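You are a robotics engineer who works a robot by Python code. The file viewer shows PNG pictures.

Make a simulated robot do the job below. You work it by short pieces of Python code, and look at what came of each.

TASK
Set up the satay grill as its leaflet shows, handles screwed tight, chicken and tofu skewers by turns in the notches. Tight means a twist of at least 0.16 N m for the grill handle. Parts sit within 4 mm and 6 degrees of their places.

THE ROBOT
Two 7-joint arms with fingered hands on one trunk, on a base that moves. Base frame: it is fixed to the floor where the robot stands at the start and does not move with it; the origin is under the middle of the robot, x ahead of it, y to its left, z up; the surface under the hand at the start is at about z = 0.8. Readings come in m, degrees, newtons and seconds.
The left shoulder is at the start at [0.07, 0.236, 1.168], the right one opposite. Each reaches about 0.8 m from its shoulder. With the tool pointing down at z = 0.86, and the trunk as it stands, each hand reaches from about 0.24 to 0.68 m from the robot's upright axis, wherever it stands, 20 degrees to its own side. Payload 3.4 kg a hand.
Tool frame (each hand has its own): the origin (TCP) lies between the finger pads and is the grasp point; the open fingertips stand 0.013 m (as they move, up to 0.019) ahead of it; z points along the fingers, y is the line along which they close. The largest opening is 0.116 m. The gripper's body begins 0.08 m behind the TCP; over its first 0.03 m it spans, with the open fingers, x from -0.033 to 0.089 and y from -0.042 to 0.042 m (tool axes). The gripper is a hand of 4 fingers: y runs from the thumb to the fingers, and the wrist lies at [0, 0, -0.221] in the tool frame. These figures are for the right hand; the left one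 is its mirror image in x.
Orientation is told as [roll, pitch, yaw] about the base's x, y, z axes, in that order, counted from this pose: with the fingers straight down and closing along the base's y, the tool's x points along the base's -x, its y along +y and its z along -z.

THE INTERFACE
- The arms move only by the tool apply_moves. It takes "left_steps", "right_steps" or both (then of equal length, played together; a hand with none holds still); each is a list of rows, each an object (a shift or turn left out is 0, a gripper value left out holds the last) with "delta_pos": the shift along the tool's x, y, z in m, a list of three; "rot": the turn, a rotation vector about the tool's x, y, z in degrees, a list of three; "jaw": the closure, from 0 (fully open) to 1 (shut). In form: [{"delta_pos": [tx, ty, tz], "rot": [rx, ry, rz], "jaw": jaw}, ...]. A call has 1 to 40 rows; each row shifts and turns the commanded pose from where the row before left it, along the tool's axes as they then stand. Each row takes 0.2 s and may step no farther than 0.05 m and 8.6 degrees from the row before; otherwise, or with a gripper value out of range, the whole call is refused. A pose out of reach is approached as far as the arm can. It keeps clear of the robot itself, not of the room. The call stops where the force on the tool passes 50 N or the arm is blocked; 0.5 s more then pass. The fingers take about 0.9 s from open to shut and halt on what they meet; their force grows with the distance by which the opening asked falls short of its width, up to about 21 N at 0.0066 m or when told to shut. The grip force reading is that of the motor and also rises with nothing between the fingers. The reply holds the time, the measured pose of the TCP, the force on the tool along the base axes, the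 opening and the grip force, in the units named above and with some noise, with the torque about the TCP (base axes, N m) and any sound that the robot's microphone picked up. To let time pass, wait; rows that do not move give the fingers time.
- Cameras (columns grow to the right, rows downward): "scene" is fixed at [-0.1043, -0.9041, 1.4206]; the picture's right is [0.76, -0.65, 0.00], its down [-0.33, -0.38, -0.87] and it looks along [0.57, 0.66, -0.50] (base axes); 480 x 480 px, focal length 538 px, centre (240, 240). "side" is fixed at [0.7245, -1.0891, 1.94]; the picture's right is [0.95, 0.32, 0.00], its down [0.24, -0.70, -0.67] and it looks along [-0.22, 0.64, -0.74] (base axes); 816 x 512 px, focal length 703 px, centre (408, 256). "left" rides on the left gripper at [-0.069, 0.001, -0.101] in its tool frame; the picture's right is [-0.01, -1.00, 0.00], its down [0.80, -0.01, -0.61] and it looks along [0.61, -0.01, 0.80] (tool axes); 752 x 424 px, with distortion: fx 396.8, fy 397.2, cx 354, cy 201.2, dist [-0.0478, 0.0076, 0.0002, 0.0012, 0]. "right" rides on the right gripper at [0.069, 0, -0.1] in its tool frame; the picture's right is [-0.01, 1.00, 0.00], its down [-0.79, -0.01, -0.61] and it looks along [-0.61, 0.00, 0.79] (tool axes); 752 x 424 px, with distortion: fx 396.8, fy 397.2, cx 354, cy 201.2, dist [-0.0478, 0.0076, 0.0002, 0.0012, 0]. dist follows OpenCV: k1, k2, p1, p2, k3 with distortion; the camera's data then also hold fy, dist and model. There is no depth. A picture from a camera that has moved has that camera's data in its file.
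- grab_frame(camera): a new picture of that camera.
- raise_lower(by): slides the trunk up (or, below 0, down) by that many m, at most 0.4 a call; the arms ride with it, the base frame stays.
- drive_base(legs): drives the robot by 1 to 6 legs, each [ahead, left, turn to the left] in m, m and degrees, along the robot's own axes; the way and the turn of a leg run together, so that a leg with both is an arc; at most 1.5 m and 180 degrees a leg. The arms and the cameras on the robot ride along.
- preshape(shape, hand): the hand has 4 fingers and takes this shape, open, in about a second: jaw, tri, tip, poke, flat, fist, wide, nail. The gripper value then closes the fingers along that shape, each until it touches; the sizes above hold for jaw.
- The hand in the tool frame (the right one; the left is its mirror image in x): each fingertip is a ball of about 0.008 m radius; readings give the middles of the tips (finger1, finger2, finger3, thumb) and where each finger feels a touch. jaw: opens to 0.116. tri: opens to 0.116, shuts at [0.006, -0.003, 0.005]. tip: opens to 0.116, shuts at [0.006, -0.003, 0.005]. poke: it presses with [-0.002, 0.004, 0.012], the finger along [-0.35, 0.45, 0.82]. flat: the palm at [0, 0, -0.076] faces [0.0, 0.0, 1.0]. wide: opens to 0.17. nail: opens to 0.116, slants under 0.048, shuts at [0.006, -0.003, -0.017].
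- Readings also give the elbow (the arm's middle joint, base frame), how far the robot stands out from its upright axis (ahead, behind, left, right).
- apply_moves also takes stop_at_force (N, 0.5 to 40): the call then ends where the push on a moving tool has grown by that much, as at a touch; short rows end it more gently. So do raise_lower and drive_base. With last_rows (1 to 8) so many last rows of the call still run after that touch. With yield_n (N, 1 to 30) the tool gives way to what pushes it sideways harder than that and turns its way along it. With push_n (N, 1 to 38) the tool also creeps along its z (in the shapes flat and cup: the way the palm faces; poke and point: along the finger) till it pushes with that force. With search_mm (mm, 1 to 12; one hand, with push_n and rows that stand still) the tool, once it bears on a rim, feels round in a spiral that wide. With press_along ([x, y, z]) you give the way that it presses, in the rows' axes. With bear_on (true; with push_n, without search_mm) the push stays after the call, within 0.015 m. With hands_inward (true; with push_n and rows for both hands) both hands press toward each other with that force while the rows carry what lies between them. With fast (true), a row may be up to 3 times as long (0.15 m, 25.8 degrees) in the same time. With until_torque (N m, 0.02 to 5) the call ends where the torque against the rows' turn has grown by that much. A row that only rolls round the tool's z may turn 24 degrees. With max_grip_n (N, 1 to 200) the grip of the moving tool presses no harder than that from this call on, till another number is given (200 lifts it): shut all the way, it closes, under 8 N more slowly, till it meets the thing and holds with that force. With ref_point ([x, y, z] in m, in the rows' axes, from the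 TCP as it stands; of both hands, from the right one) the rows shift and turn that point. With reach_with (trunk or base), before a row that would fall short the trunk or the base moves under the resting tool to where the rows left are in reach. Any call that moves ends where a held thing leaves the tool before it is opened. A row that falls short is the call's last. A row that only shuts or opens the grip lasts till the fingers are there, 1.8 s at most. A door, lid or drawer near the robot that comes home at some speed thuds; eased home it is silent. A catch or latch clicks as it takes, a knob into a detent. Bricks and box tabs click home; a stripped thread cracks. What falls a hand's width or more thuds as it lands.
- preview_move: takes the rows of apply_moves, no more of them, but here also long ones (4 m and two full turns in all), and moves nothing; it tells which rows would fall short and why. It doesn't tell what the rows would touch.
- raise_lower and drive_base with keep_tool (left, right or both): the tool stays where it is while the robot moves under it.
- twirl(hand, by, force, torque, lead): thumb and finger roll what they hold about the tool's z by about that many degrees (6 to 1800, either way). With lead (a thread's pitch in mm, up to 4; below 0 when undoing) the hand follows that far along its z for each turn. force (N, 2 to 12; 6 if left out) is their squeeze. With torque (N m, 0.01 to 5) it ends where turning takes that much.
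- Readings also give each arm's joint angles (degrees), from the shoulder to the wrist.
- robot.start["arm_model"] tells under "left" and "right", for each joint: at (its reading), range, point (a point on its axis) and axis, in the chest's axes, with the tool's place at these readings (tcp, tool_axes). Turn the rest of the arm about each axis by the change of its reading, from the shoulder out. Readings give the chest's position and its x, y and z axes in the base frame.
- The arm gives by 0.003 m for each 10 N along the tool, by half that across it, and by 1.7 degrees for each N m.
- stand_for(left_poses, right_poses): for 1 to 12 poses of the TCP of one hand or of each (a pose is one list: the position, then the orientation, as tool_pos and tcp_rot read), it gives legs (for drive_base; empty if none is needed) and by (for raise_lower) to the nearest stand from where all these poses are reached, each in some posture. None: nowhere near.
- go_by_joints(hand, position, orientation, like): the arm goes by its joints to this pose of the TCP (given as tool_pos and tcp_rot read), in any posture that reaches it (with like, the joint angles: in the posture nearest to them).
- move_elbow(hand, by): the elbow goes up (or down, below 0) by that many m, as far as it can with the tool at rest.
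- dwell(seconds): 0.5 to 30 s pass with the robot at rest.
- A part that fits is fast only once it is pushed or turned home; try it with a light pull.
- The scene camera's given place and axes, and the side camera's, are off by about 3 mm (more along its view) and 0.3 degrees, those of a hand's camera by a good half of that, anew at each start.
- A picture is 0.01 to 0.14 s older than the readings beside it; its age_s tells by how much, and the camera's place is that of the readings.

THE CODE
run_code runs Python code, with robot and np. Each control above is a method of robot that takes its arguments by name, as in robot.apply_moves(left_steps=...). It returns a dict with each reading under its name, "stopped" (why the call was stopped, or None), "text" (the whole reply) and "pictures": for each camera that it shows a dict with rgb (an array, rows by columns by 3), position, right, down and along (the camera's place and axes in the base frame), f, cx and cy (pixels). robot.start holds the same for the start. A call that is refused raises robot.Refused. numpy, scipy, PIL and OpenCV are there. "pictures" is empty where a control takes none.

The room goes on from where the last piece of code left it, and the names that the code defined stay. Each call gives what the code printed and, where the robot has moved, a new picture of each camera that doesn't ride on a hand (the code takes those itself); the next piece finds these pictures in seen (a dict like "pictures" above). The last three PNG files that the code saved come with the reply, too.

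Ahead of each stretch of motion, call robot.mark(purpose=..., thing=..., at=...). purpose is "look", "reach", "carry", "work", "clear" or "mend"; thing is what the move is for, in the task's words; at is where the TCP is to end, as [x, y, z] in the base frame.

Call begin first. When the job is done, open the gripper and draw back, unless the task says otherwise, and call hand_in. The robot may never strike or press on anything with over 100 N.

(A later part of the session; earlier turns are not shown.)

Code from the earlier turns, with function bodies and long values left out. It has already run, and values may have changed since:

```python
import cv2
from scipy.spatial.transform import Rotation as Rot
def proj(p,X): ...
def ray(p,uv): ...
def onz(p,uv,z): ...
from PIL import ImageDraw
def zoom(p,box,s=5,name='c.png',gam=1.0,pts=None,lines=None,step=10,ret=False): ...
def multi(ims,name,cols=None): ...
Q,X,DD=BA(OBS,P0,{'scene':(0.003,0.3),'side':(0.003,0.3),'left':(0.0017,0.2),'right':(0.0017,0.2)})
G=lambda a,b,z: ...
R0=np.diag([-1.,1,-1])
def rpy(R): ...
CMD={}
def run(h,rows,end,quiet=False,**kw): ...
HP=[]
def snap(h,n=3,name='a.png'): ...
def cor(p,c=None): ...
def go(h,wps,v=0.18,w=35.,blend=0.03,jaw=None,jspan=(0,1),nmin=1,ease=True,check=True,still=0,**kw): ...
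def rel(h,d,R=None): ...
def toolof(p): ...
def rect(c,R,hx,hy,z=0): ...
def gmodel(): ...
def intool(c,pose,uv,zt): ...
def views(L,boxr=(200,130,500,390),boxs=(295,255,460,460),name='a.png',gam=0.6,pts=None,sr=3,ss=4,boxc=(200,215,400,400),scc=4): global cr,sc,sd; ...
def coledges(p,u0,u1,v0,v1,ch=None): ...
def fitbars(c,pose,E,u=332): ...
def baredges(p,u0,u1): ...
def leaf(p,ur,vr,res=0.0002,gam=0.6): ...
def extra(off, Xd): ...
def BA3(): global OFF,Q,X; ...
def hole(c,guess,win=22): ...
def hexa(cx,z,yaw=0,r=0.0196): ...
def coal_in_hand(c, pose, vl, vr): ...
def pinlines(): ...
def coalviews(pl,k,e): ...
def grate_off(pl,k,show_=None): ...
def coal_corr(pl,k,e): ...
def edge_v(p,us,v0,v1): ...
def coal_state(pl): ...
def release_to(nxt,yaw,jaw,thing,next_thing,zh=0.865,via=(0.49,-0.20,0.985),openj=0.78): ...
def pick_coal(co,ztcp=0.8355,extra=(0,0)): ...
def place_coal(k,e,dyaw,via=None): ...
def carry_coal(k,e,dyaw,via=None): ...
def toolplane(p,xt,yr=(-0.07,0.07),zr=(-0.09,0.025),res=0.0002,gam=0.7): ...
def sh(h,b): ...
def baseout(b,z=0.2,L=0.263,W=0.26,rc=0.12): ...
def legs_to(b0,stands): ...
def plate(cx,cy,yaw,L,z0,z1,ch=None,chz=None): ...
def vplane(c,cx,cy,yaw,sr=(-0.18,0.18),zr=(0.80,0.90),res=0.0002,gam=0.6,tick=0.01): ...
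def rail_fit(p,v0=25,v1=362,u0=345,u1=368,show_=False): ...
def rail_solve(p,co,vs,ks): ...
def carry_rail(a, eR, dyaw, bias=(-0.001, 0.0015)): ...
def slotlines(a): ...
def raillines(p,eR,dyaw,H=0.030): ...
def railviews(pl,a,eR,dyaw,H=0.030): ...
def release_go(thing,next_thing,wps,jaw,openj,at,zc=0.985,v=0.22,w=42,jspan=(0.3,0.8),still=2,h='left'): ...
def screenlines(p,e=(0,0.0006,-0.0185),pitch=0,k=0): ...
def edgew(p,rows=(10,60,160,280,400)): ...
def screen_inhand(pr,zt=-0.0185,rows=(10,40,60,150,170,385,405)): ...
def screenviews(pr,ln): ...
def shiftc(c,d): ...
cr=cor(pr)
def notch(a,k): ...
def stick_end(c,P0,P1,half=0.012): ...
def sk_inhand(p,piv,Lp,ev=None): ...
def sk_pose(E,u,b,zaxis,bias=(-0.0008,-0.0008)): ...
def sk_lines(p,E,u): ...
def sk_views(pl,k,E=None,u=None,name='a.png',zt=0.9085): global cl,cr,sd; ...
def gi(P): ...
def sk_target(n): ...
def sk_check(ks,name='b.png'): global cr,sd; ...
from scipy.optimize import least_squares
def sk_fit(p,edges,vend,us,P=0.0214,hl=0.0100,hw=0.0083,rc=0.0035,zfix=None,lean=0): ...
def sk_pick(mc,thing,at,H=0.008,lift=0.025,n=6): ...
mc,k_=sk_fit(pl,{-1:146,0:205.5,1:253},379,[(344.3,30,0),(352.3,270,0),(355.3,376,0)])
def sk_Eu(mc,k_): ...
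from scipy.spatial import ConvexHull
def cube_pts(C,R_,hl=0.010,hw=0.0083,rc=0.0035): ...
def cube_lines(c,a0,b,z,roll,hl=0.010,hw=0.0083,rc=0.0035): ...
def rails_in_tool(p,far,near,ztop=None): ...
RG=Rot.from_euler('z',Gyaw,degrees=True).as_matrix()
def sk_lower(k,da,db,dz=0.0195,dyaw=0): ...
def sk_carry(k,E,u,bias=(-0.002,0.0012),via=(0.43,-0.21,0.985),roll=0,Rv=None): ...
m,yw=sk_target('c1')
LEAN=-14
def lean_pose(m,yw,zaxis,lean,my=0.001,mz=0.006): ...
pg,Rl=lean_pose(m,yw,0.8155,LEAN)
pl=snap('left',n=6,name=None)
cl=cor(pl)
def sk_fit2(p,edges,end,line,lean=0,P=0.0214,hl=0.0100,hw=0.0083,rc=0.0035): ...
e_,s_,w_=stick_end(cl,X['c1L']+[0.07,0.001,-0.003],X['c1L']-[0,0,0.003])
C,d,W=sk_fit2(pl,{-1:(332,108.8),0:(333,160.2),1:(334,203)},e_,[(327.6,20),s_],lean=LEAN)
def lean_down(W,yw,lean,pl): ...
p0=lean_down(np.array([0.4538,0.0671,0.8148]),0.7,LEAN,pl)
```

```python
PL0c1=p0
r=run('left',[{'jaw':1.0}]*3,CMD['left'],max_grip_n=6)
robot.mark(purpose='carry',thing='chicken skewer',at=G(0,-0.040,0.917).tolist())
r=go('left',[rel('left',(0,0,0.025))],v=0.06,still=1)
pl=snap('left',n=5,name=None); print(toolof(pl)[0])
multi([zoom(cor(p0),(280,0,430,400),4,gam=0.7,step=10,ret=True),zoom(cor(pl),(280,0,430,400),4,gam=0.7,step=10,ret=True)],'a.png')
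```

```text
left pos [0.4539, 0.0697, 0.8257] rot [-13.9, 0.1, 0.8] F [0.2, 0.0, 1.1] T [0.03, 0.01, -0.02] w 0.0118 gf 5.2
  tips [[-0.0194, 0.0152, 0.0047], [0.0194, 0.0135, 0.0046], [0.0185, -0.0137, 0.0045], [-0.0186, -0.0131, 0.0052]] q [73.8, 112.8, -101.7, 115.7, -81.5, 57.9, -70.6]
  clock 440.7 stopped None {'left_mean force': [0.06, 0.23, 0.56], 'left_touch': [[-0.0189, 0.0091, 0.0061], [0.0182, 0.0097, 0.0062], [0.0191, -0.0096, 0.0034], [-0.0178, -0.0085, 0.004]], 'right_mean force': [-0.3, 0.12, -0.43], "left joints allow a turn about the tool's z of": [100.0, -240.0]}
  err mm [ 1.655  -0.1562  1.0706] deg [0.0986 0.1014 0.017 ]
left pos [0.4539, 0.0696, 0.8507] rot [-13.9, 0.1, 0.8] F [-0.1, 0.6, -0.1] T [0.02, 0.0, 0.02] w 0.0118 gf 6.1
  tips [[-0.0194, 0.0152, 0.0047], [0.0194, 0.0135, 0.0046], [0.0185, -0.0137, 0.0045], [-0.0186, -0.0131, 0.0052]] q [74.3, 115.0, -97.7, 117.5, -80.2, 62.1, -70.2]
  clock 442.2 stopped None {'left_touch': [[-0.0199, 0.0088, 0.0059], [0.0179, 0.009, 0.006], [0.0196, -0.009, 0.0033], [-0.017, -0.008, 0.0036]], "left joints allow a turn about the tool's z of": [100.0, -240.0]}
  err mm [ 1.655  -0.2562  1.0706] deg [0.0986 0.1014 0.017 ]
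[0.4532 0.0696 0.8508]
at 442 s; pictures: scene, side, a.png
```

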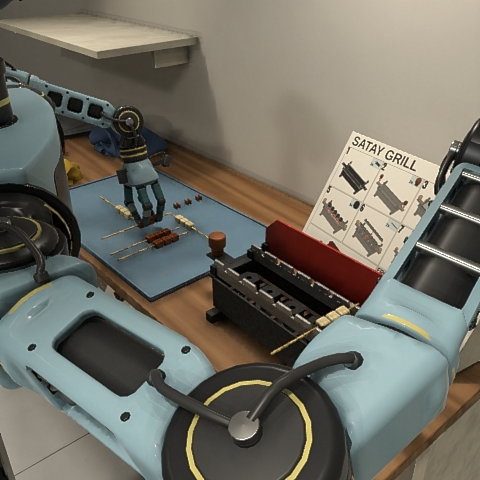

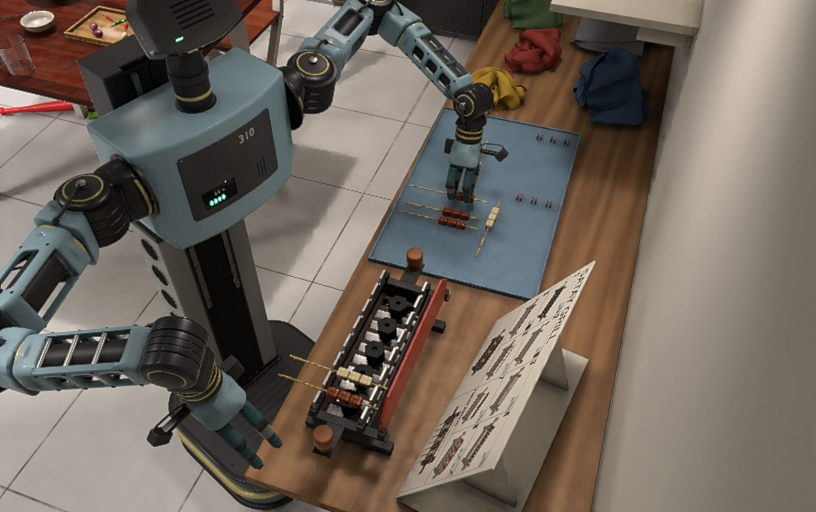

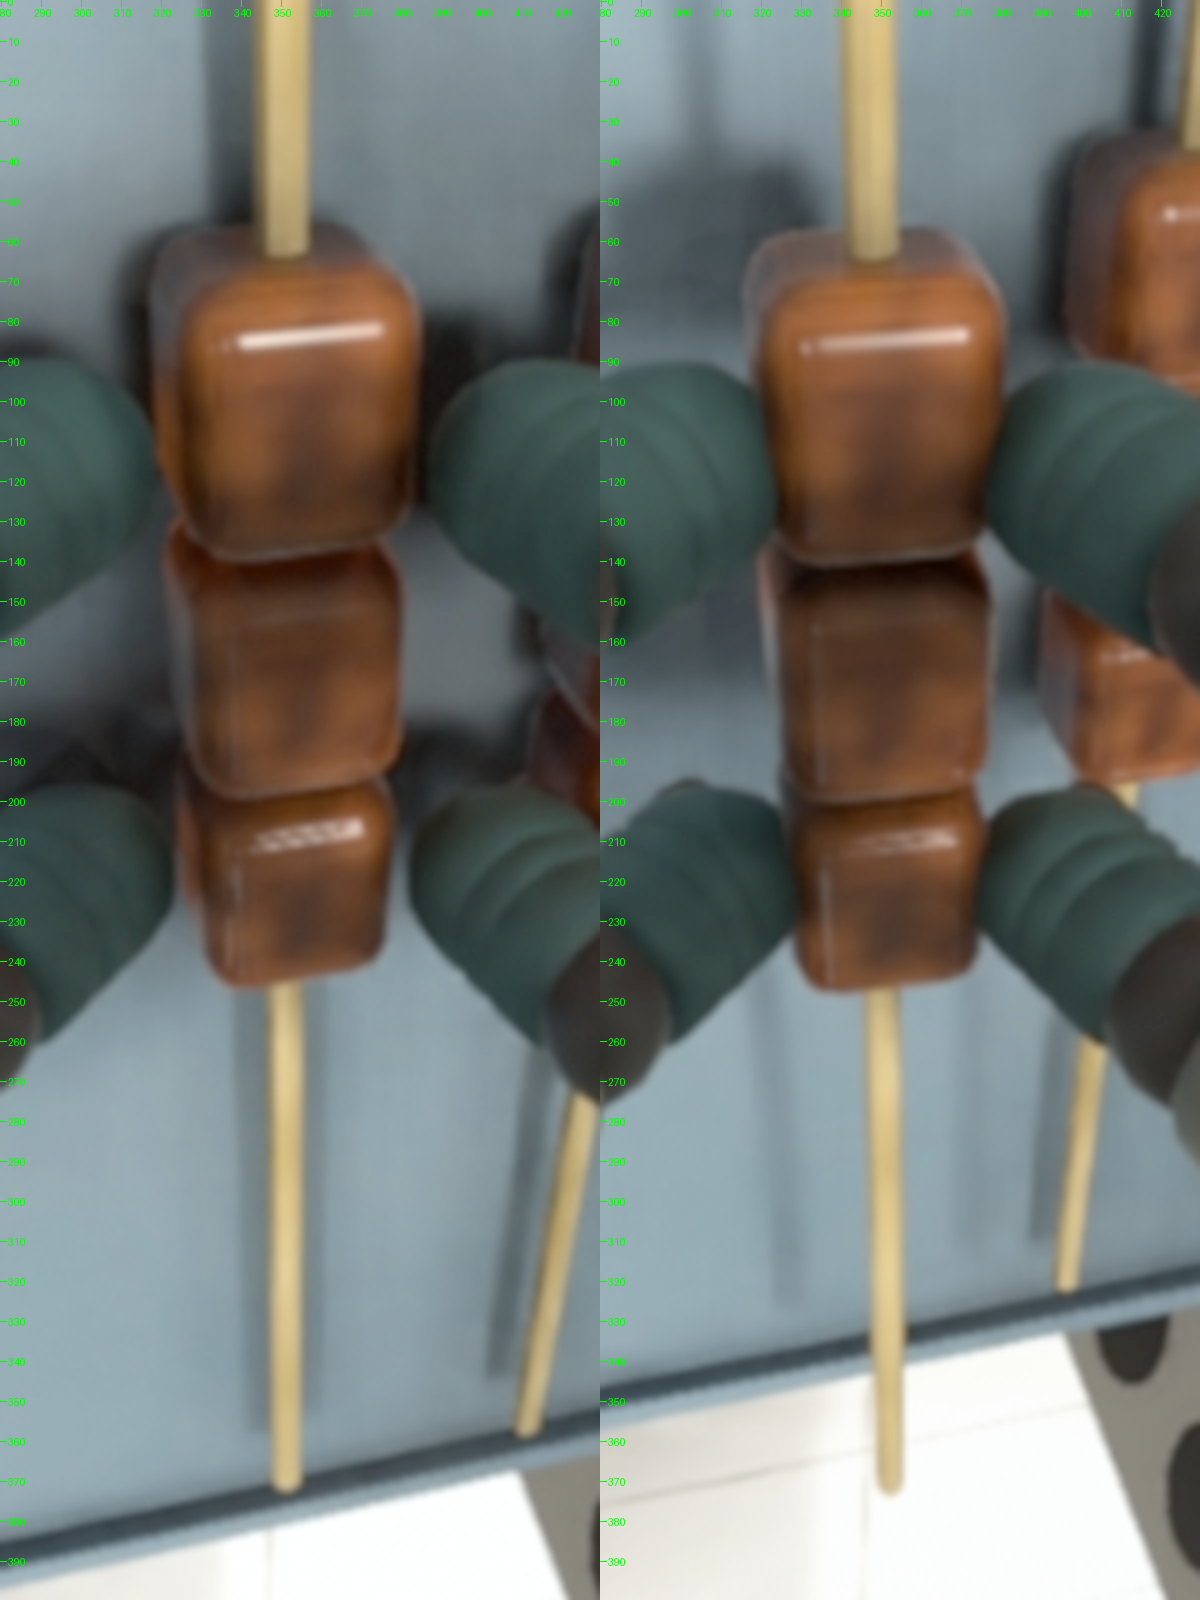

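```python
def sk_roll(c,C,u,roll0=0,cubes=(-1,0,1),P=0.0217,hl=0.0100,hw=0.0083,rc=0.0035,draw=False,ch=None):
    """roll (deg, about the axis pointing to the short end; + = top toward -y for a skewer along +x) from the outline edges. C centre, u unit vector to the long end (world)"""
    ax=-np.array(u)/np.linalg.norm(u); y=np.cross([0,0,1],ax); y/=np.linalg.norm(y); z=np.cross(ax,y); out=[]; pts=[]
    im=cv2.GaussianBlur(c['rgb'].astype(np.float32),(0,0),0.6)
    sgn=np.sign((C-c['position'])@u)
    for i in cubes:
        ro=roll0
        for it in range(2):
            a=np.radians(ro); yy=np.cos(a)*y+np.sin(a)*z; zz=-np.sin(a)*y+np.cos(a)*z
            K=C+u*(i*P)+sgn*u*(hl-rc)+zz*(hw-rc); v=K-c['position']; v-=yy*(v@yy); n=np.cross(v,yy); n/=np.linalg.norm(n); n*=np.sign(n@zz); K=K+n*rc
            ss=np.linspace(-0.0042,0.0042,25); uv0=proj(c,K+ss[:,None]*yy); t=uv0[-1]-uv0[0]; t/=np.linalg.norm(t); nn=np.array([-t[1],t[0]]); nn*=np.sign(nn@(proj(c,K+n*0.001)[0]-proj(c,K)[0]))
            T=np.arange(-5,5.01,0.1); Q_=uv0[:,None]+T[None,:,None]*nn
            W=cv2.remap(im,Q_[...,0].astype(np.float32),Q_[...,1].astype(np.float32),cv2.INTER_CUBIC)
            W=cv2.GaussianBlur(W,(0,0),sigmaX=3,sigmaY=0.01); Gm=np.linalg.norm(np.gradient(W,axis=1),axis=2)
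            Gm=Gm/(Gm.max(1,keepdims=True)+1e-6); best=None
            for sl in np.arange(-4,4.01,0.05):
                idx=np.clip((np.arange(len(T))[None]+np.round(np.linspace(-1,1,25)*sl*10)[:,None]).astype(int),0,len(T)-1); sc_=np.take_along_axis(Gm,idx,1).mean(0)
                if best is None or sc_.max()>best[0]: best=(sc_.max(),sl,T[sc_.argmax()])
            e=np.array([uv0[0]+(best[2]-best[1])*nn,uv0[-1]+(best[2]+best[1])*nn]); r_=ray(c,e); pn=np.cross(r_[0],r_[1])
            ro=np.degrees(np.arctan(-(pn@y)/(pn@z)))
        out.append((round(ro,1),round(best[0],2),round(best[2],1))); pts.append(e)
    return (out,pts) if draw else out
def world_sk(p,C,d): pt,Rt=toolof(p); return pt+Rt@C,Rt@d
C0,d0,_=sk_fit2(p0,{-1:(355,138.7),0:(355,197.7),1:(355,244.5)},(351.2,372.8),[(350.2,30),(351.3,270)],lean=LEAN)
print('on the tray',sk_roll(cor(p0),*world_sk(p0,C0,d0)))
C,d,_=sk_fit2(pl,{-1:(351,140),0:(351,199.3),1:(351,246.5)},(352.1,373.5),[(347.2,30),(350.7,270)],lean=-8.5)
print('in the hand',sk_roll(cor(pl),*world_sk(pl,C,d),roll0=-5))
ph=[p for p in HP if p['hand']=='left' and abs(toolof(p)[0][2]-0.9149)<0.0008 and abs(toolof(p)[0][0]-0.4255)<0.002][0]
print('tofu in hand',sk_roll(cor(ph),*world_sk(ph,mc,np.array([1,k_,0])),hw=0.0088))
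ph=[p for p in HP if p['hand']=='left' and abs(toolof(p)[0][2]-0.9326)<0.001 and abs(toolof(p)[0][1]+0.4995)<0.002][0]
print('first skewer',sk_roll(shiftc(cor(ph),(0.0005,-0.0018,0.003)),G(-0.0005,-0.126,0.9085),RG@[-1,0,0],cubes=(-1,1),roll0=5))
```

```text
centre (upright) [-0.4 -2.5 11.4] yaw -0.57 res [-0.36 -0.3   1.28 -0.87] world [0.4533 0.0676 0.8149] upright check [0.1 0.1 0.7]
on the tray [(1.5, 0.98, 1.1), (0.7, 0.99, -0.1), (1.2, 0.98, -2.2)]
centre (upright) [-0.3 -0.8 11.1] yaw -0.99 res [-0.2  -0.32  0.95 -0.59] world [0.4534 0.0677 0.8398] upright check [-5.3  0.2  0.7]
in the hand [(-4.3, 0.99, 1.2), (-4.3, 0.99, 0.1), (-3.9, 0.98, -1.5)]
tofu in hand [(-1.6, 1.0, 0.1), (-1.8, 1.0, -1.1), (-1.3, 1.0, -1.4)]
first skewer [(3.8, 0.86, 3.4), (8.8, 0.91, 2.1)]
at 442 s; pictures: none, as the robot has not moved
```

```python
u=d.copy(); E=C+0.1253*u; Cc=C.copy()
pl=sk_carry(-1,E,u,roll=-10.3,bias=(-0.0015,0.0012))
print('roll',sk_roll(cor(pl),*world_sk(pl,Cc,u)))
```

```text
left pos [0.4267, -0.456, 0.9353] rot [-10.4, 0.1, -2.8] F [-0.2, -0.3, -0.3] T [0.03, -0.01, 0.02] w 0.0117 gf 5.9
  tips [[-0.0194, 0.0152, 0.0047], [0.0194, 0.0135, 0.0046], [0.0185, -0.0137, 0.0045], [-0.0186, -0.0131, 0.0052]] q [84.2, 17.3, -84.6, 93.2, -96.3, 83.5, 4.8]
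  clock 447.3 stopped None {'left_mean force': [0.13, 0.08, -0.17], 'left_touch': [[-0.0187, 0.0094, 0.0049], [0.018, 0.0086, 0.0049], [0.0186, -0.0086, 0.0035], [-0.0179, -0.0082, 0.0035]], 'right_mean force': [-0.5, -0.03, -0.09], "left joints allow a turn about the tool's z of": [170.0, -170.0]}
  err mm [-0.0044 -0.8019  0.1964] deg [-0.0938  0.1357 -0.0459]
off [-0.0537 -0.695   0.8619] [-10.2821   0.1131  -2.9005] [-10.2997  -0.031   -2.7541]
roll [(-2.9, 0.98, 0.2), (-4.3, 0.99, -0.2), (-4.4, 0.94, -2.1)]
at 447 s; pictures: scene, side, a.png, b.png
```

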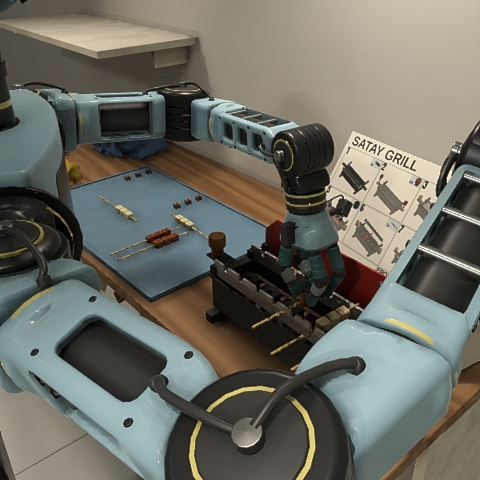

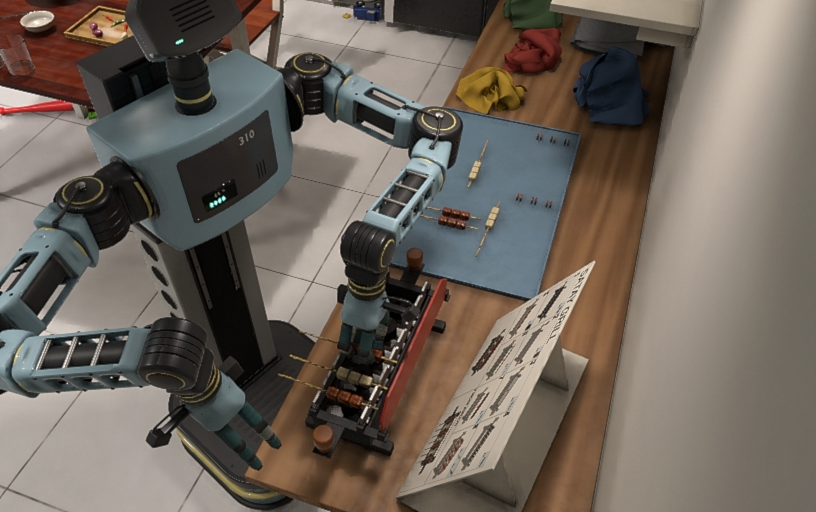

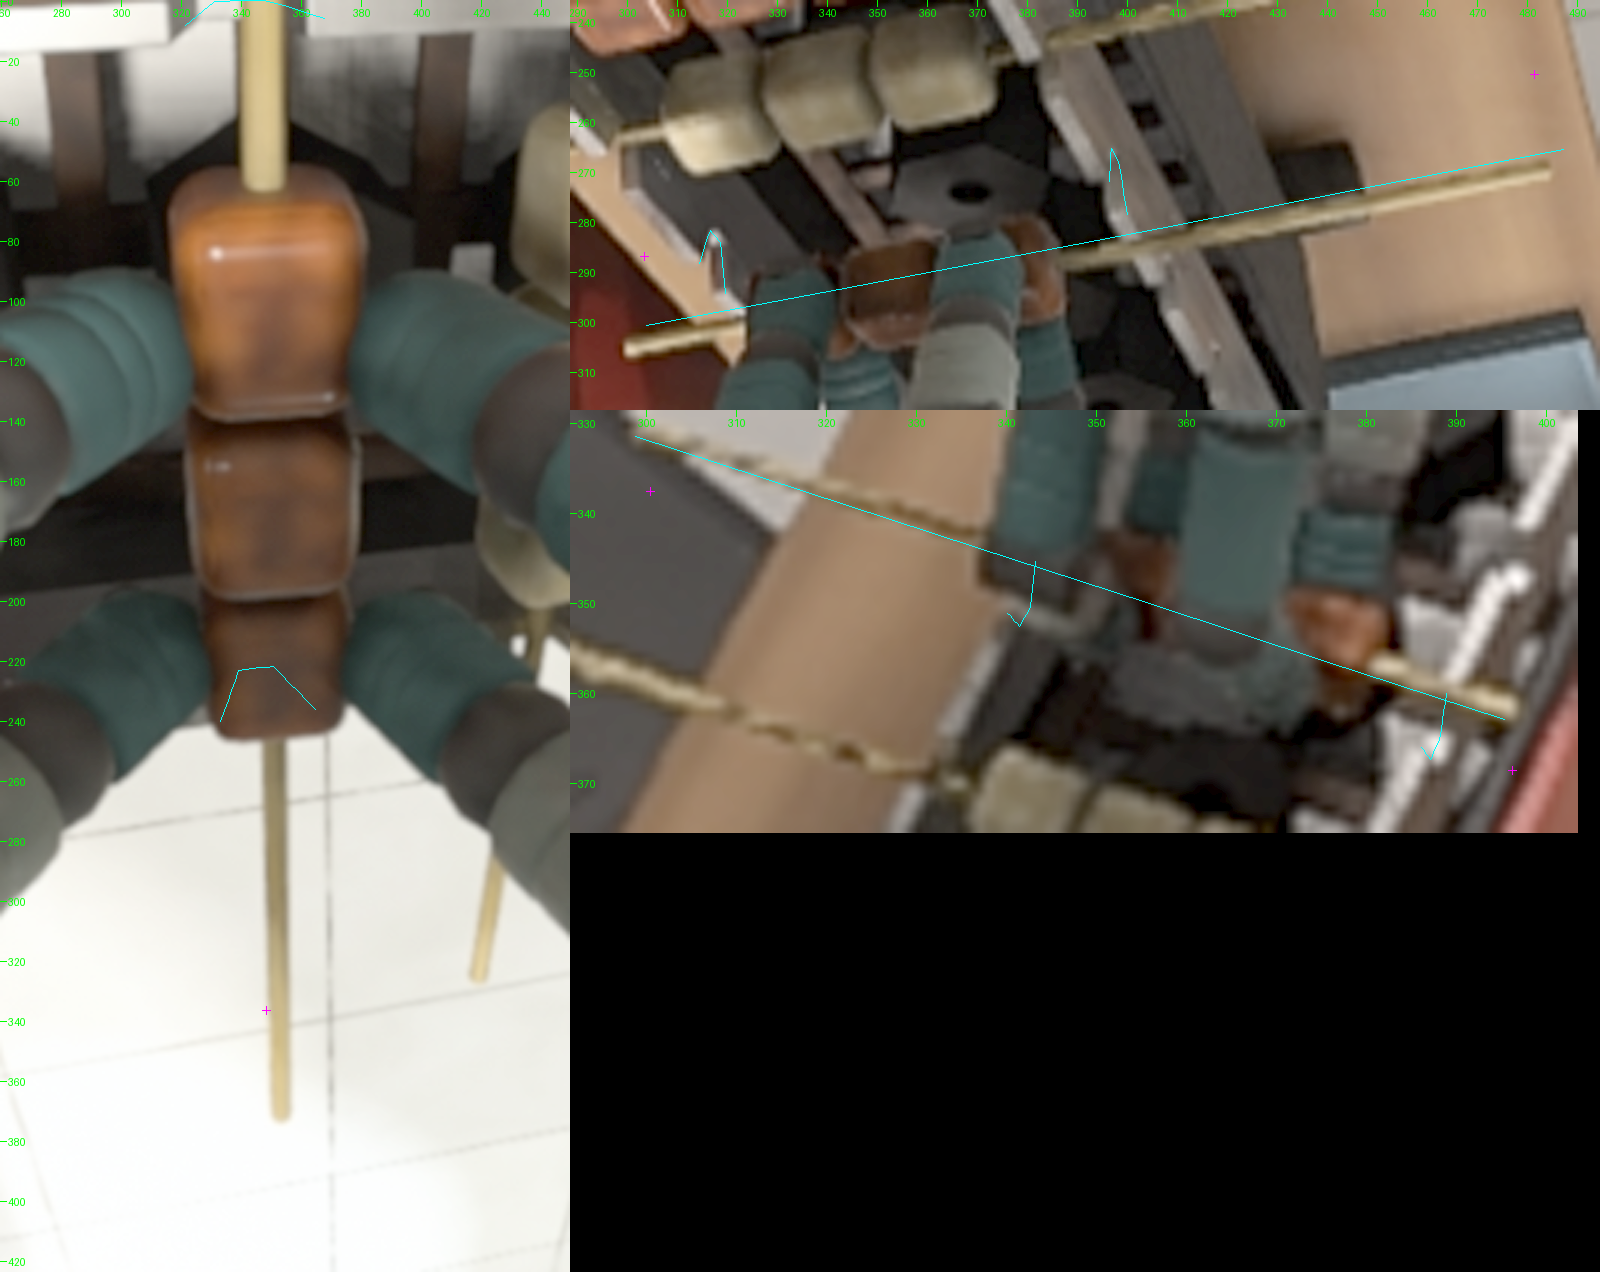

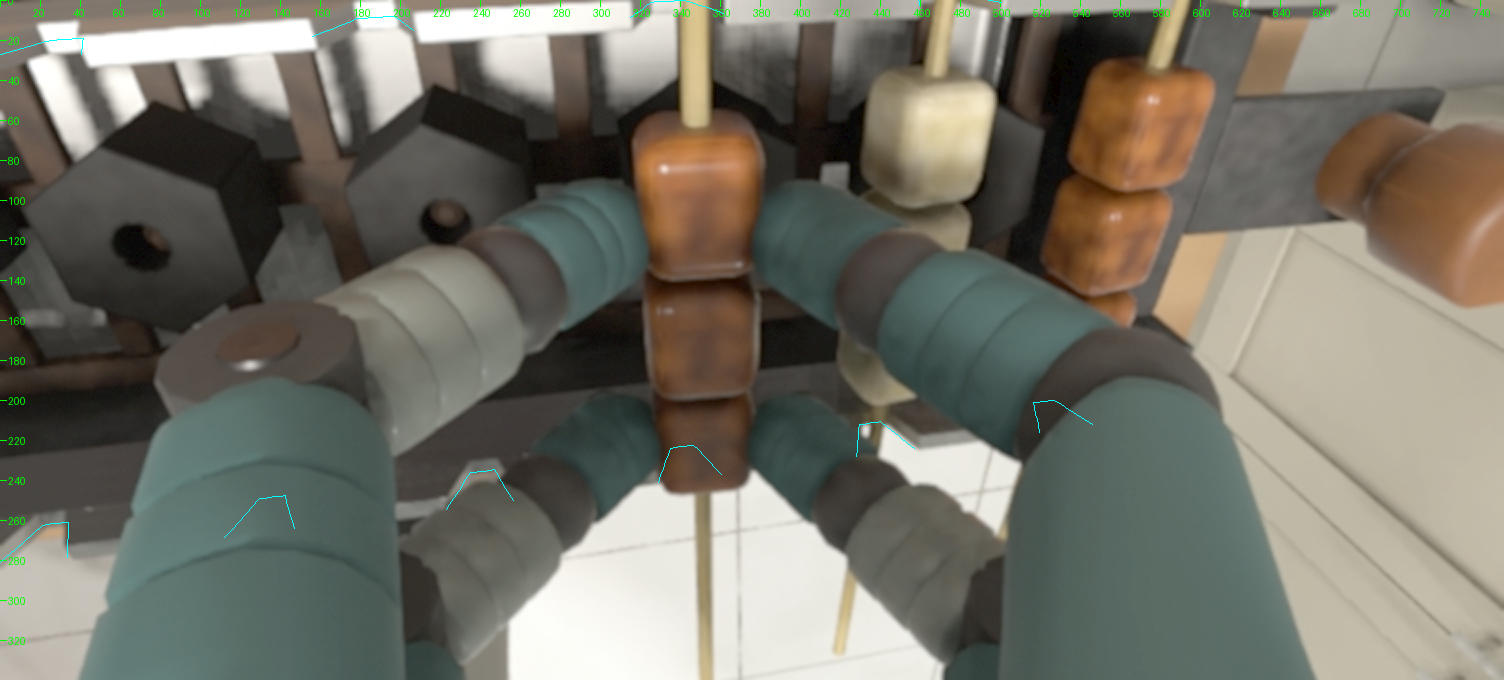

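```python
C,d,_=sk_fit2(pl,{-1:(351,139.5),0:(351,199.3),1:(351,246.3)},(353.3,373.5),[(347.7,30),(351.5,270)],lean=-6)
SH=np.array([0.0,-0.0009,0.003]); c2=shiftc(cor(pl),SH); Wc,Wu=world_sk(pl,C,d)
print([gi(Wc+SH+Wu*s) for s in(-0.0435,0,0.0435,0.1253)])
for k,cb,hw in((-3,(-1,0),0.0083),(-2,(-1,1),0.0088)):
    o_,pts=sk_roll(c2,G(-0.0005,k*0.042,0.9085),RG@[-1,0,0],cubes=cb,hw=hw,draw=True); print(k,o_)
crr=shiftc(cr,(0,0,0))
I=zoom(c2,(410,20,630,220),5,gam=0.7,ret=True,lines=cube_lines(c2,-0.0005,-0.126,0.9085,0)[::2]+cube_lines(c2,-0.0005,-0.084,0.9085,0,hw=0.0088)[::2]); I.save('a.png')
```

```text
centre (upright) [-0.5 -0.5 11. ] yaw -1.15 res [-0.07 -0.55  1.01 -0.53] world [ 0.427  -0.4573  0.925 ] upright check [-4.3  0.1 -2.9]
[array([ 42.1, -42.6, 927.8]), array([ -1.4, -42.6, 928. ]), array([-44.9, -42.7, 928.1]), array([-126.7,  -42.7,  928.4])]
-3 [(5.9, 0.99, 4.0), (10.3, 0.99, 2.8)]
-2 [(7.7, 0.97, 3.6), (6.2, 0.98, 0.8)]
at 447 s; pictures: a.png
```

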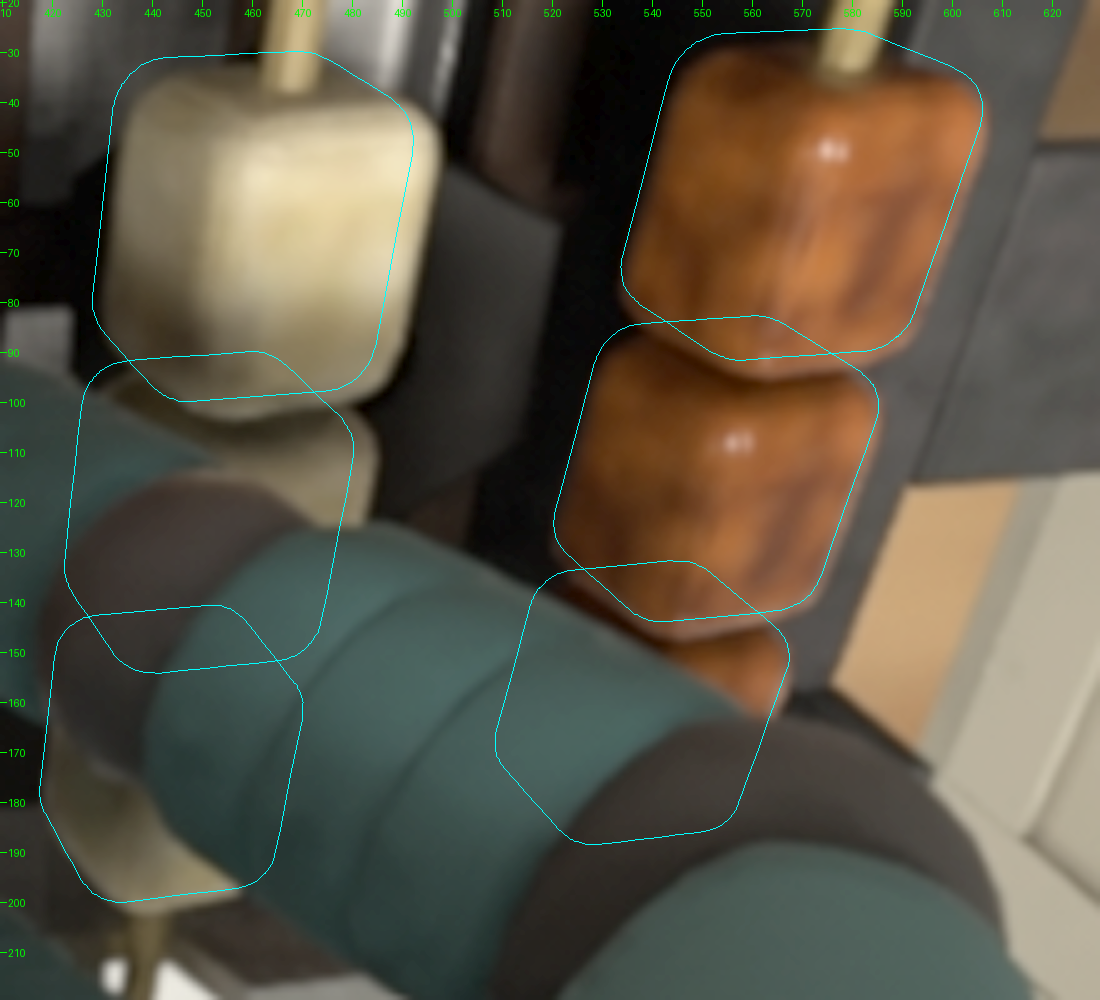

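```python
def outline_fit(c,C,u,shape,roll0=0,cube=-1,free_shape=False,mask=None,its=5,rng=(5,3,2,2,2)):
    """fit one cube's outline: shift along, shift across, roll. Returns the parameters and the edge points"""
    ax=-np.array(u)/np.linalg.norm(u); y=np.cross([0,0,1],ax); y/=np.linalg.norm(y); z=np.cross(ax,y); B=np.c_[ax,y,z]
    im=cv2.GaussianBlur(c['rgb'].astype(np.float32),(0,0),0.5)
    ang=np.linspace(0,2*np.pi,240,endpoint=False); N=np.c_[np.cos(ang),np.sin(ang)]
    def hull(x):
        sh=shape if not free_shape else x[3:6]*1e-3
        R_=B@Rot.from_euler('x',x[2],degrees=True).as_matrix(); Cc=C+u*cube*0.0217+ax*x[0]*1e-3+y*x[1]*1e-3
        K=np.array([[sx*(sh[0]-sh[2]),sy*(sh[1]-sh[2]),sz*(sh[1]-sh[2])] for sx in(-1,1) for sy in(-1,1) for sz in(-1,1)])@R_.T+Cc
        v=K-c['position']; v/=np.linalg.norm(v,axis=1,keepdims=True); e1=np.cross(v,c['right']); e1/=np.linalg.norm(e1,axis=1,keepdims=True); e2=np.cross(v,e1)
        t=np.linspace(0,2*np.pi,48,endpoint=False); P=(K[:,None]+sh[2]*(np.cos(t)[None,:,None]*e1[:,None]+np.sin(t)[None,:,None]*e2[:,None])).reshape(-1,3)
        return ConvexHull(proj(c,P))
    x=np.array([0,0,roll0]+(list(np.array(shape)*1e3) if free_shape else []),float)
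    for it in range(its):
        H=hull(x); V=H.points[H.vertices]; V=np.r_[V,V[:1]]; s=np.r_[0,np.cumsum(np.linalg.norm(np.diff(V,axis=0),axis=1))]; q=np.arange(0,s[-1],1.0)
        Pp=np.c_[np.interp(q,s,V[:,0]),np.interp(q,s,V[:,1])]; nn=H.equations[np.argmax(Pp@H.equations[:,:2].T+H.equations[:,2],axis=1),:2]
        T=np.arange(-rng[it],rng[it]+0.01,0.1); Q_=Pp[:,None]+T[None,:,None]*nn[:,None]
        W=cv2.remap(im,Q_[...,0].astype(np.float32),Q_[...,1].astype(np.float32),cv2.INTER_CUBIC); W=cv2.GaussianBlur(W,(0,0),sigmaX=3,sigmaY=0.8)
        Gm=np.linalg.norm(np.gradient(W,axis=1),axis=2)*10; j=Gm.argmax(1); g=Gm.max(1); Ee=Pp+T[j][:,None]*nn
        ok=(g>6)&(j>1)&(j<len(T)-2)
        if mask is not None: ok&=mask(Ee,nn)
        Ee=Ee[ok]
        f=lambda x:(lambda H:(Ee@H.equations[:,:2].T+H.equations[:,2]).max(1))(hull(x))
        sol=least_squares(f,x,loss='cauchy',f_scale=0.4,diff_step=None,x_scale=[1,1,5]+[1]*(len(x)-3),jac=lambda x:np.array([(f(x+h)-f(x-h))/(2*h.max()) for h in np.diag([.1,.1,.7]+[.1]*(len(x)-3))]).T); x=sol.x
    H=hull(x); return x,np.median(np.abs(sol.fun)),Ee,H.points[np.r_[H.vertices,H.vertices[0]]]
def show_fit(c,res,s=5,pad=8):
    x,m,Ee,V=res; x0,y0=np.maximum((V.min(0)-pad).astype(int),0); x1,y1=(V.max(0)+pad).astype(int)
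    I=zoom(c,(x0,y0,x1,y1),s,gam=0.7,ret=True,step=1000); D=ImageDraw.Draw(I); f=lambda p:((p[0]-x0+.5)*s-.5,(p[1]-y0+.5)*s-.5)
    D.line([f(p) for p in V],fill=(0,255,255))
    for p in Ee: D.point(f(p),fill=(255,0,0))
    D.text((2,2),str(np.round(x,1)),fill=(255,255,0)); return I
SHC=(0.0103,0.0084,0.0035); ims=[]
ph=[p for p in HP if p['hand']=='left' and abs(toolof(p)[0][2]-0.8564)<0.001 and abs(toolof(p)[0][1]-0.0686)<0.002][0]; ch=cor(ph)
for yy in(0.0671,0.0346,0.0024):
    res=outline_fit(ch,np.array([0.4534,yy,0.8147]),np.array([-1,-0.01,0]),SHC,free_shape=True); print('tray',res[0].round(2),res[1].round(2)); ims.append(show_fit(ch,res))
for k,cb in((-3,-1),(-3,0),(-2,-1)):
    res=outline_fit(c2,G(-0.0015,k*0.042-0.0005,0.9085),RG@[-1,0,0],SHC,cube=cb,free_shape=True,roll0=3); print(k,res[0].round(2),res[1].round(2)); ims.append(show_fit(c2,res))
multi(ims,'a.png',cols=3)
```

```text
tray [-0.18 -0.96  3.79 11.37  8.34  6.91] 0.24
tray [ 2.45  2.2  -3.48  7.11  8.7   0.01] 0.29
tray [ 0.72  0.76  0.33 10.65  9.02  5.7 ] 0.13
-3 [-0.44 -0.23  8.45 10.26  8.53  4.12] 0.19
-3 [-0.18 -0.02  9.54 10.26  8.59  4.13] 0.19
-2 [-0.29 -0.96  9.98 10.48  8.77  4.74] 0.21
at 447 s; pictures: a.png
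```

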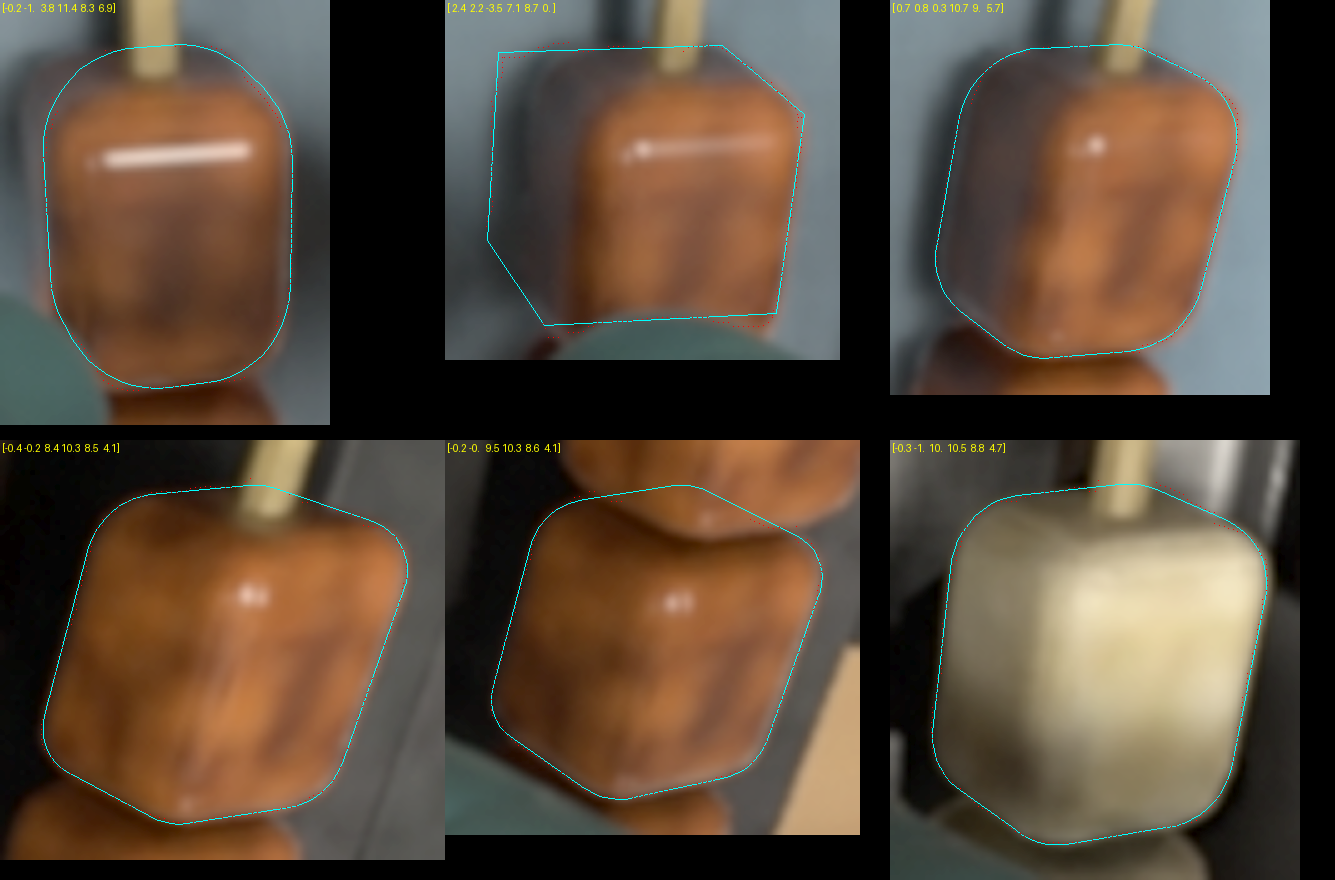

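```python
SHC=(0.0103,0.00855,0.0041)
Cc=C.copy(); u=d.copy(); E=C+0.1253*u
pl=sk_lower(-1,0.0008,0.0006,dz=0.0205)
def roll_now(p,C,u,r0=0):
    c=cor(p); Wc,Wu=world_sk(p,C,u); o=sk_roll(c,Wc,Wu,roll0=r0,hl=0.0103,hw=0.00855,rc=0.0041)
    print('roll',o); return o
roll_now(pl,Cc,u)
```

```text
left pos [0.4289, -0.4541, 0.9155] rot [-10.4, 0.1, -2.7] F [0.1, 0.6, -0.1] T [0.01, 0.0, 0.01] w 0.012 gf 5.5
  tips [[-0.0194, 0.0152, 0.0047], [0.0194, 0.0135, 0.0046], [0.019, -0.0155, 0.0056], [-0.0186, -0.0131, 0.0052]] q [82.4, 17.6, -86.1, 92.9, -98.0, 81.6, 4.5]
  clock 449.9 stopped stopped in row 8 (left hand): the force on the tool changed by as much as was asked; the commanded pose now lies on the row's line, as far along as the tool got {'left_touch': [[-0.0187, 0.0089, 0.0053], [0.0176, 0.0081, 0.0051], [0.0188, -0.009, 0.0033], [-0.0178, -0.0087, 0.0046]], "left joints allow a turn about the tool's z of": [170.0, -170.0], 'stopped in row 8 (left hand)': "the force on the tool changed by as much as was asked; the commanded pose now lies on the row's line, as far along as the tool got"}
  text: ["left joints allow a turn about the tool's z of: [170.0, -170.0]", "stopped in row 8 (left hand): the force on the tool changed by as much as was asked; the commanded pose now lies on the row's line, as far along as the tool got"]
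[ 0.4284 -0.4547  0.9144] [-10.3222   0.1825  -2.7828]
roll [(-4.5, 0.98, 0.3), (-3.6, 0.99, -0.2), (-6.4, 0.73, -0.4)]
at 450 s; pictures: scene, side, a.png
```

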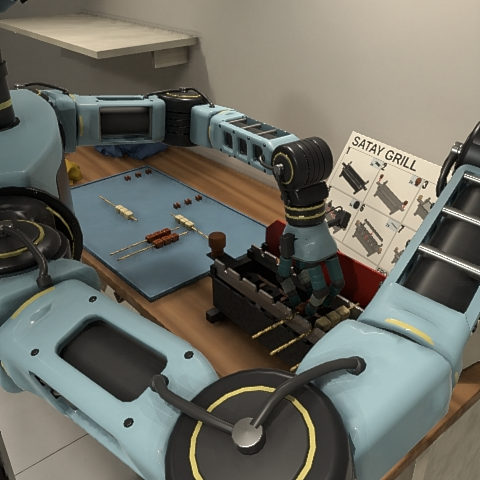

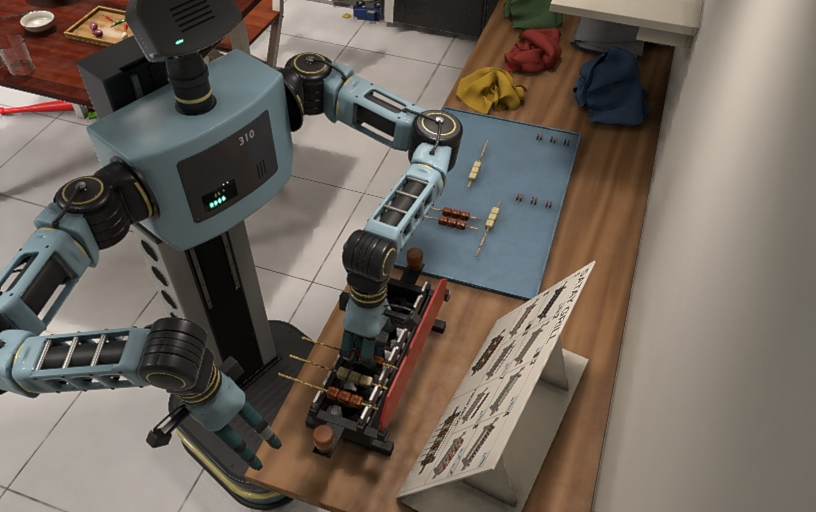

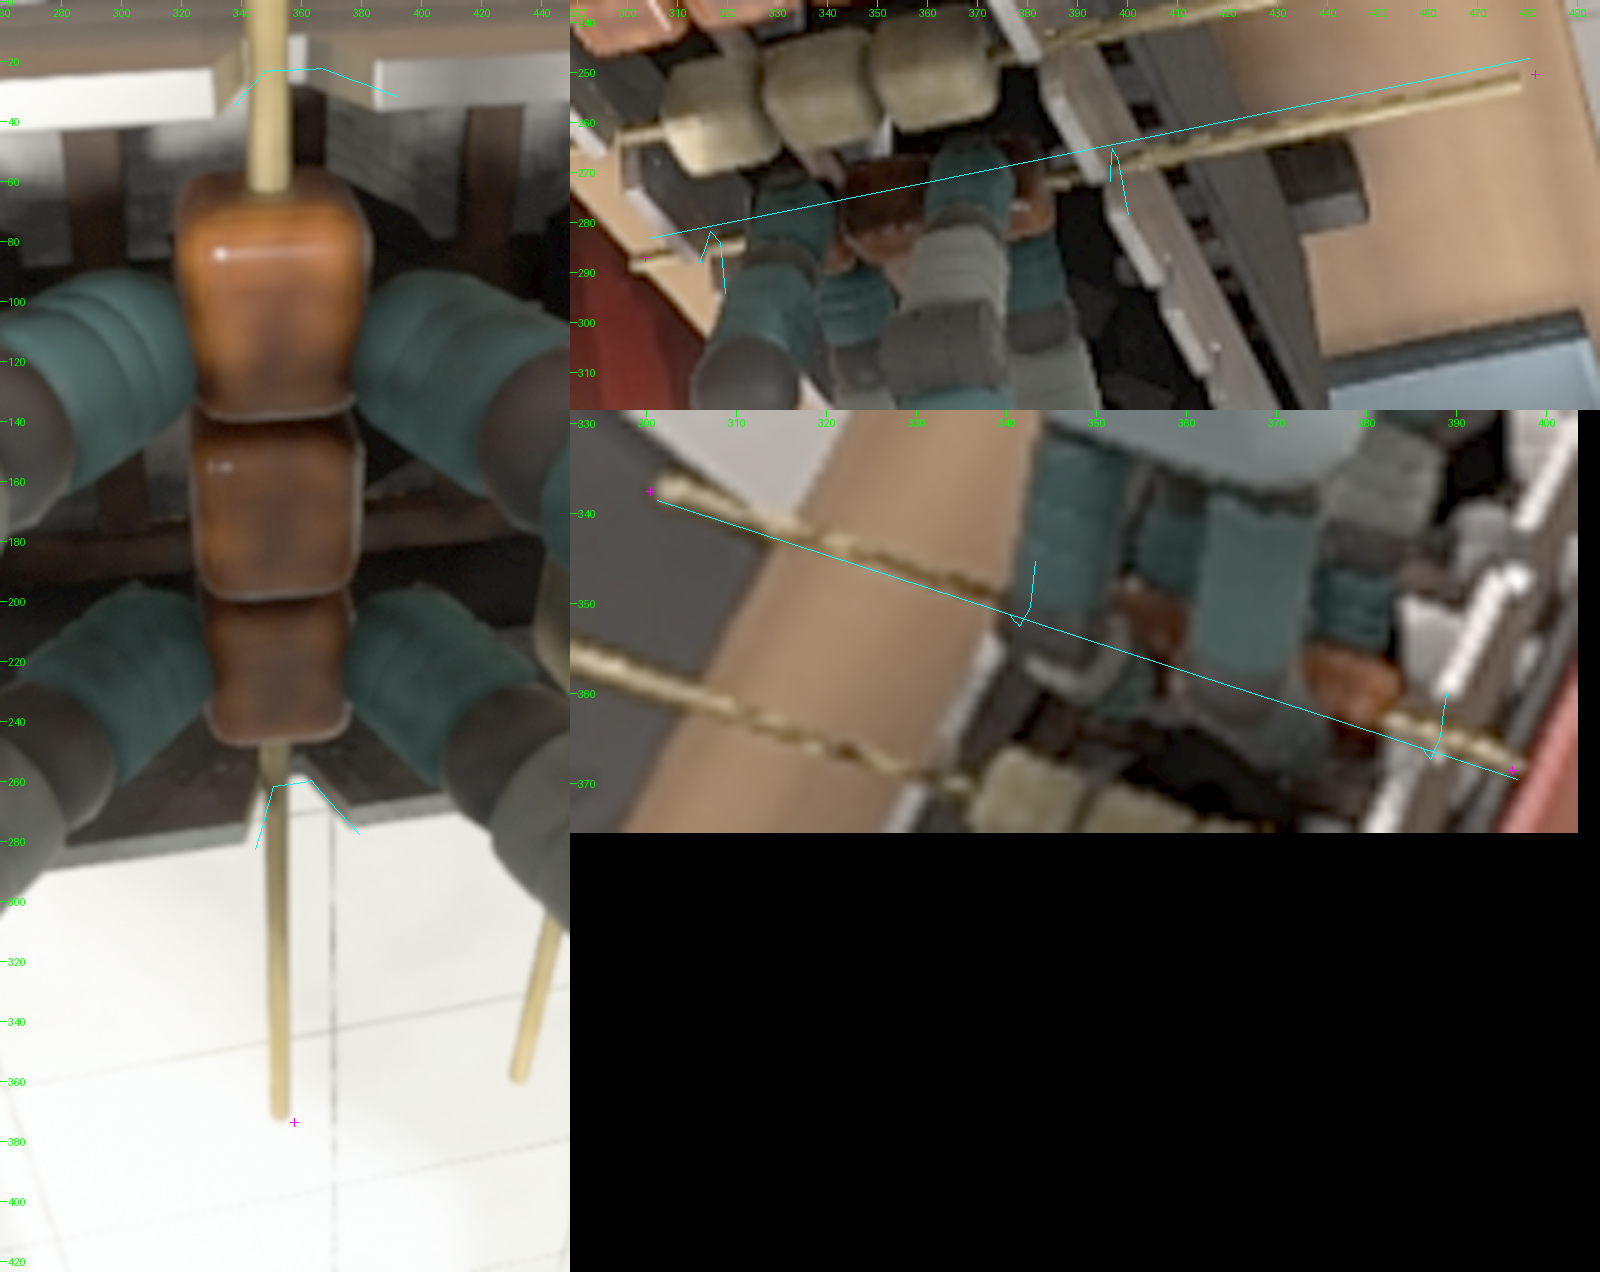

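```python
c=cor(pl); pt,Rt=toolof(pl); Wc,Wu=world_sk(pl,Cc,u)
for zt in (0.0085,0.0075):
    P=onz(c,[[357.5,30.3],[360.3,274.8]],Wc[2]+zt); print('rails mid - meat',(RG.T@(P.mean(0)-Wc)*1000).round(1),np.linalg.norm(P[1]-P[0]))
r=go('left',[rel('left',RG@np.array([-0.0014,-0.0006,0.0]))],v=0.02,ease=False)
pa=snap('left',n=4,name=None); roll_now(pa,Cc,u)
robot.mark(purpose='clear',thing='chicken skewer',at=[0.427,-0.455,0.94])
r=run('left',[{'jaw':0.82}],CMD['left'])
pb=snap('left',n=5,name=None); roll_now(pb,Cc,u)
multi([zoom(cor(p),(280,0,430,400),4,gam=0.6,step=10,ret=True) for p in(pa,pb)],'a.png')
```

```text
rails mid - meat [-0.7 -1.4  8.5] 0.08650117262218449
rails mid - meat [-1.4 -1.6  7.5] 0.08738261094112139
left pos [0.4264, -0.4546, 0.9152] rot [-10.4, 0.1, -2.8] F [0.4, -0.5, 0.9] T [0.01, 0.0, 0.02] w 0.012 gf 5.8
  tips [[-0.0194, 0.0152, 0.0047], [0.0194, 0.0135, 0.0046], [0.019, -0.0155, 0.0056], [-0.0186, -0.0131, 0.0052]] q [82.4, 17.4, -86.1, 93.0, -98.1, 81.6, 4.7]
  clock 450.6 stopped None {'left_touch': [[-0.0192, 0.0094, 0.0056], [0.0182, 0.0071, 0.0052], [0.0203, -0.0098, 0.0039], [-0.0187, -0.0072, 0.0037]], "left joints allow a turn about the tool's z of": [170.0, -170.0]}
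  err mm [-1.0821  0.0565 -0.3   ] deg [ 0.   0.  -0.1]
roll [(-4.9, 0.99, 0.4), (-3.3, 0.99, -0.1), (-4.1, 0.76, -0.5)]
left pos [0.4262, -0.4549, 0.9147] rot [-10.4, 0.1, -2.8] F [0.4, 0.7, 0.6] T [-0.03, 0.03, 0.0] w 0.0207 gf 0.0
  tips [[-0.0193, 0.0185, 0.0055], [0.019, 0.0179, 0.005], [0.0193, -0.0178, 0.0048], [-0.0191, -0.0183, 0.0043]] q [82.3, 17.4, -86.2, 93.0, -98.1, 81.5, 4.7]
  clock 451.5 stopped None {'left_mean force': [0.56, 0.27, 0.6], 'right_mean force': [-0.07, 0.05, 0.19], "left joints allow a turn about the tool's z of": [170.0, -170.0]}
  err mm [-1.2821 -0.2435 -0.8   ] deg [ 0.   0.  -0.1]
roll [(-7.4, 1.0, 0.4), (-10.5, 0.99, -0.0), (-10.3, 0.77, -0.2)]
at 452 s; pictures: scene, side, a.png
```

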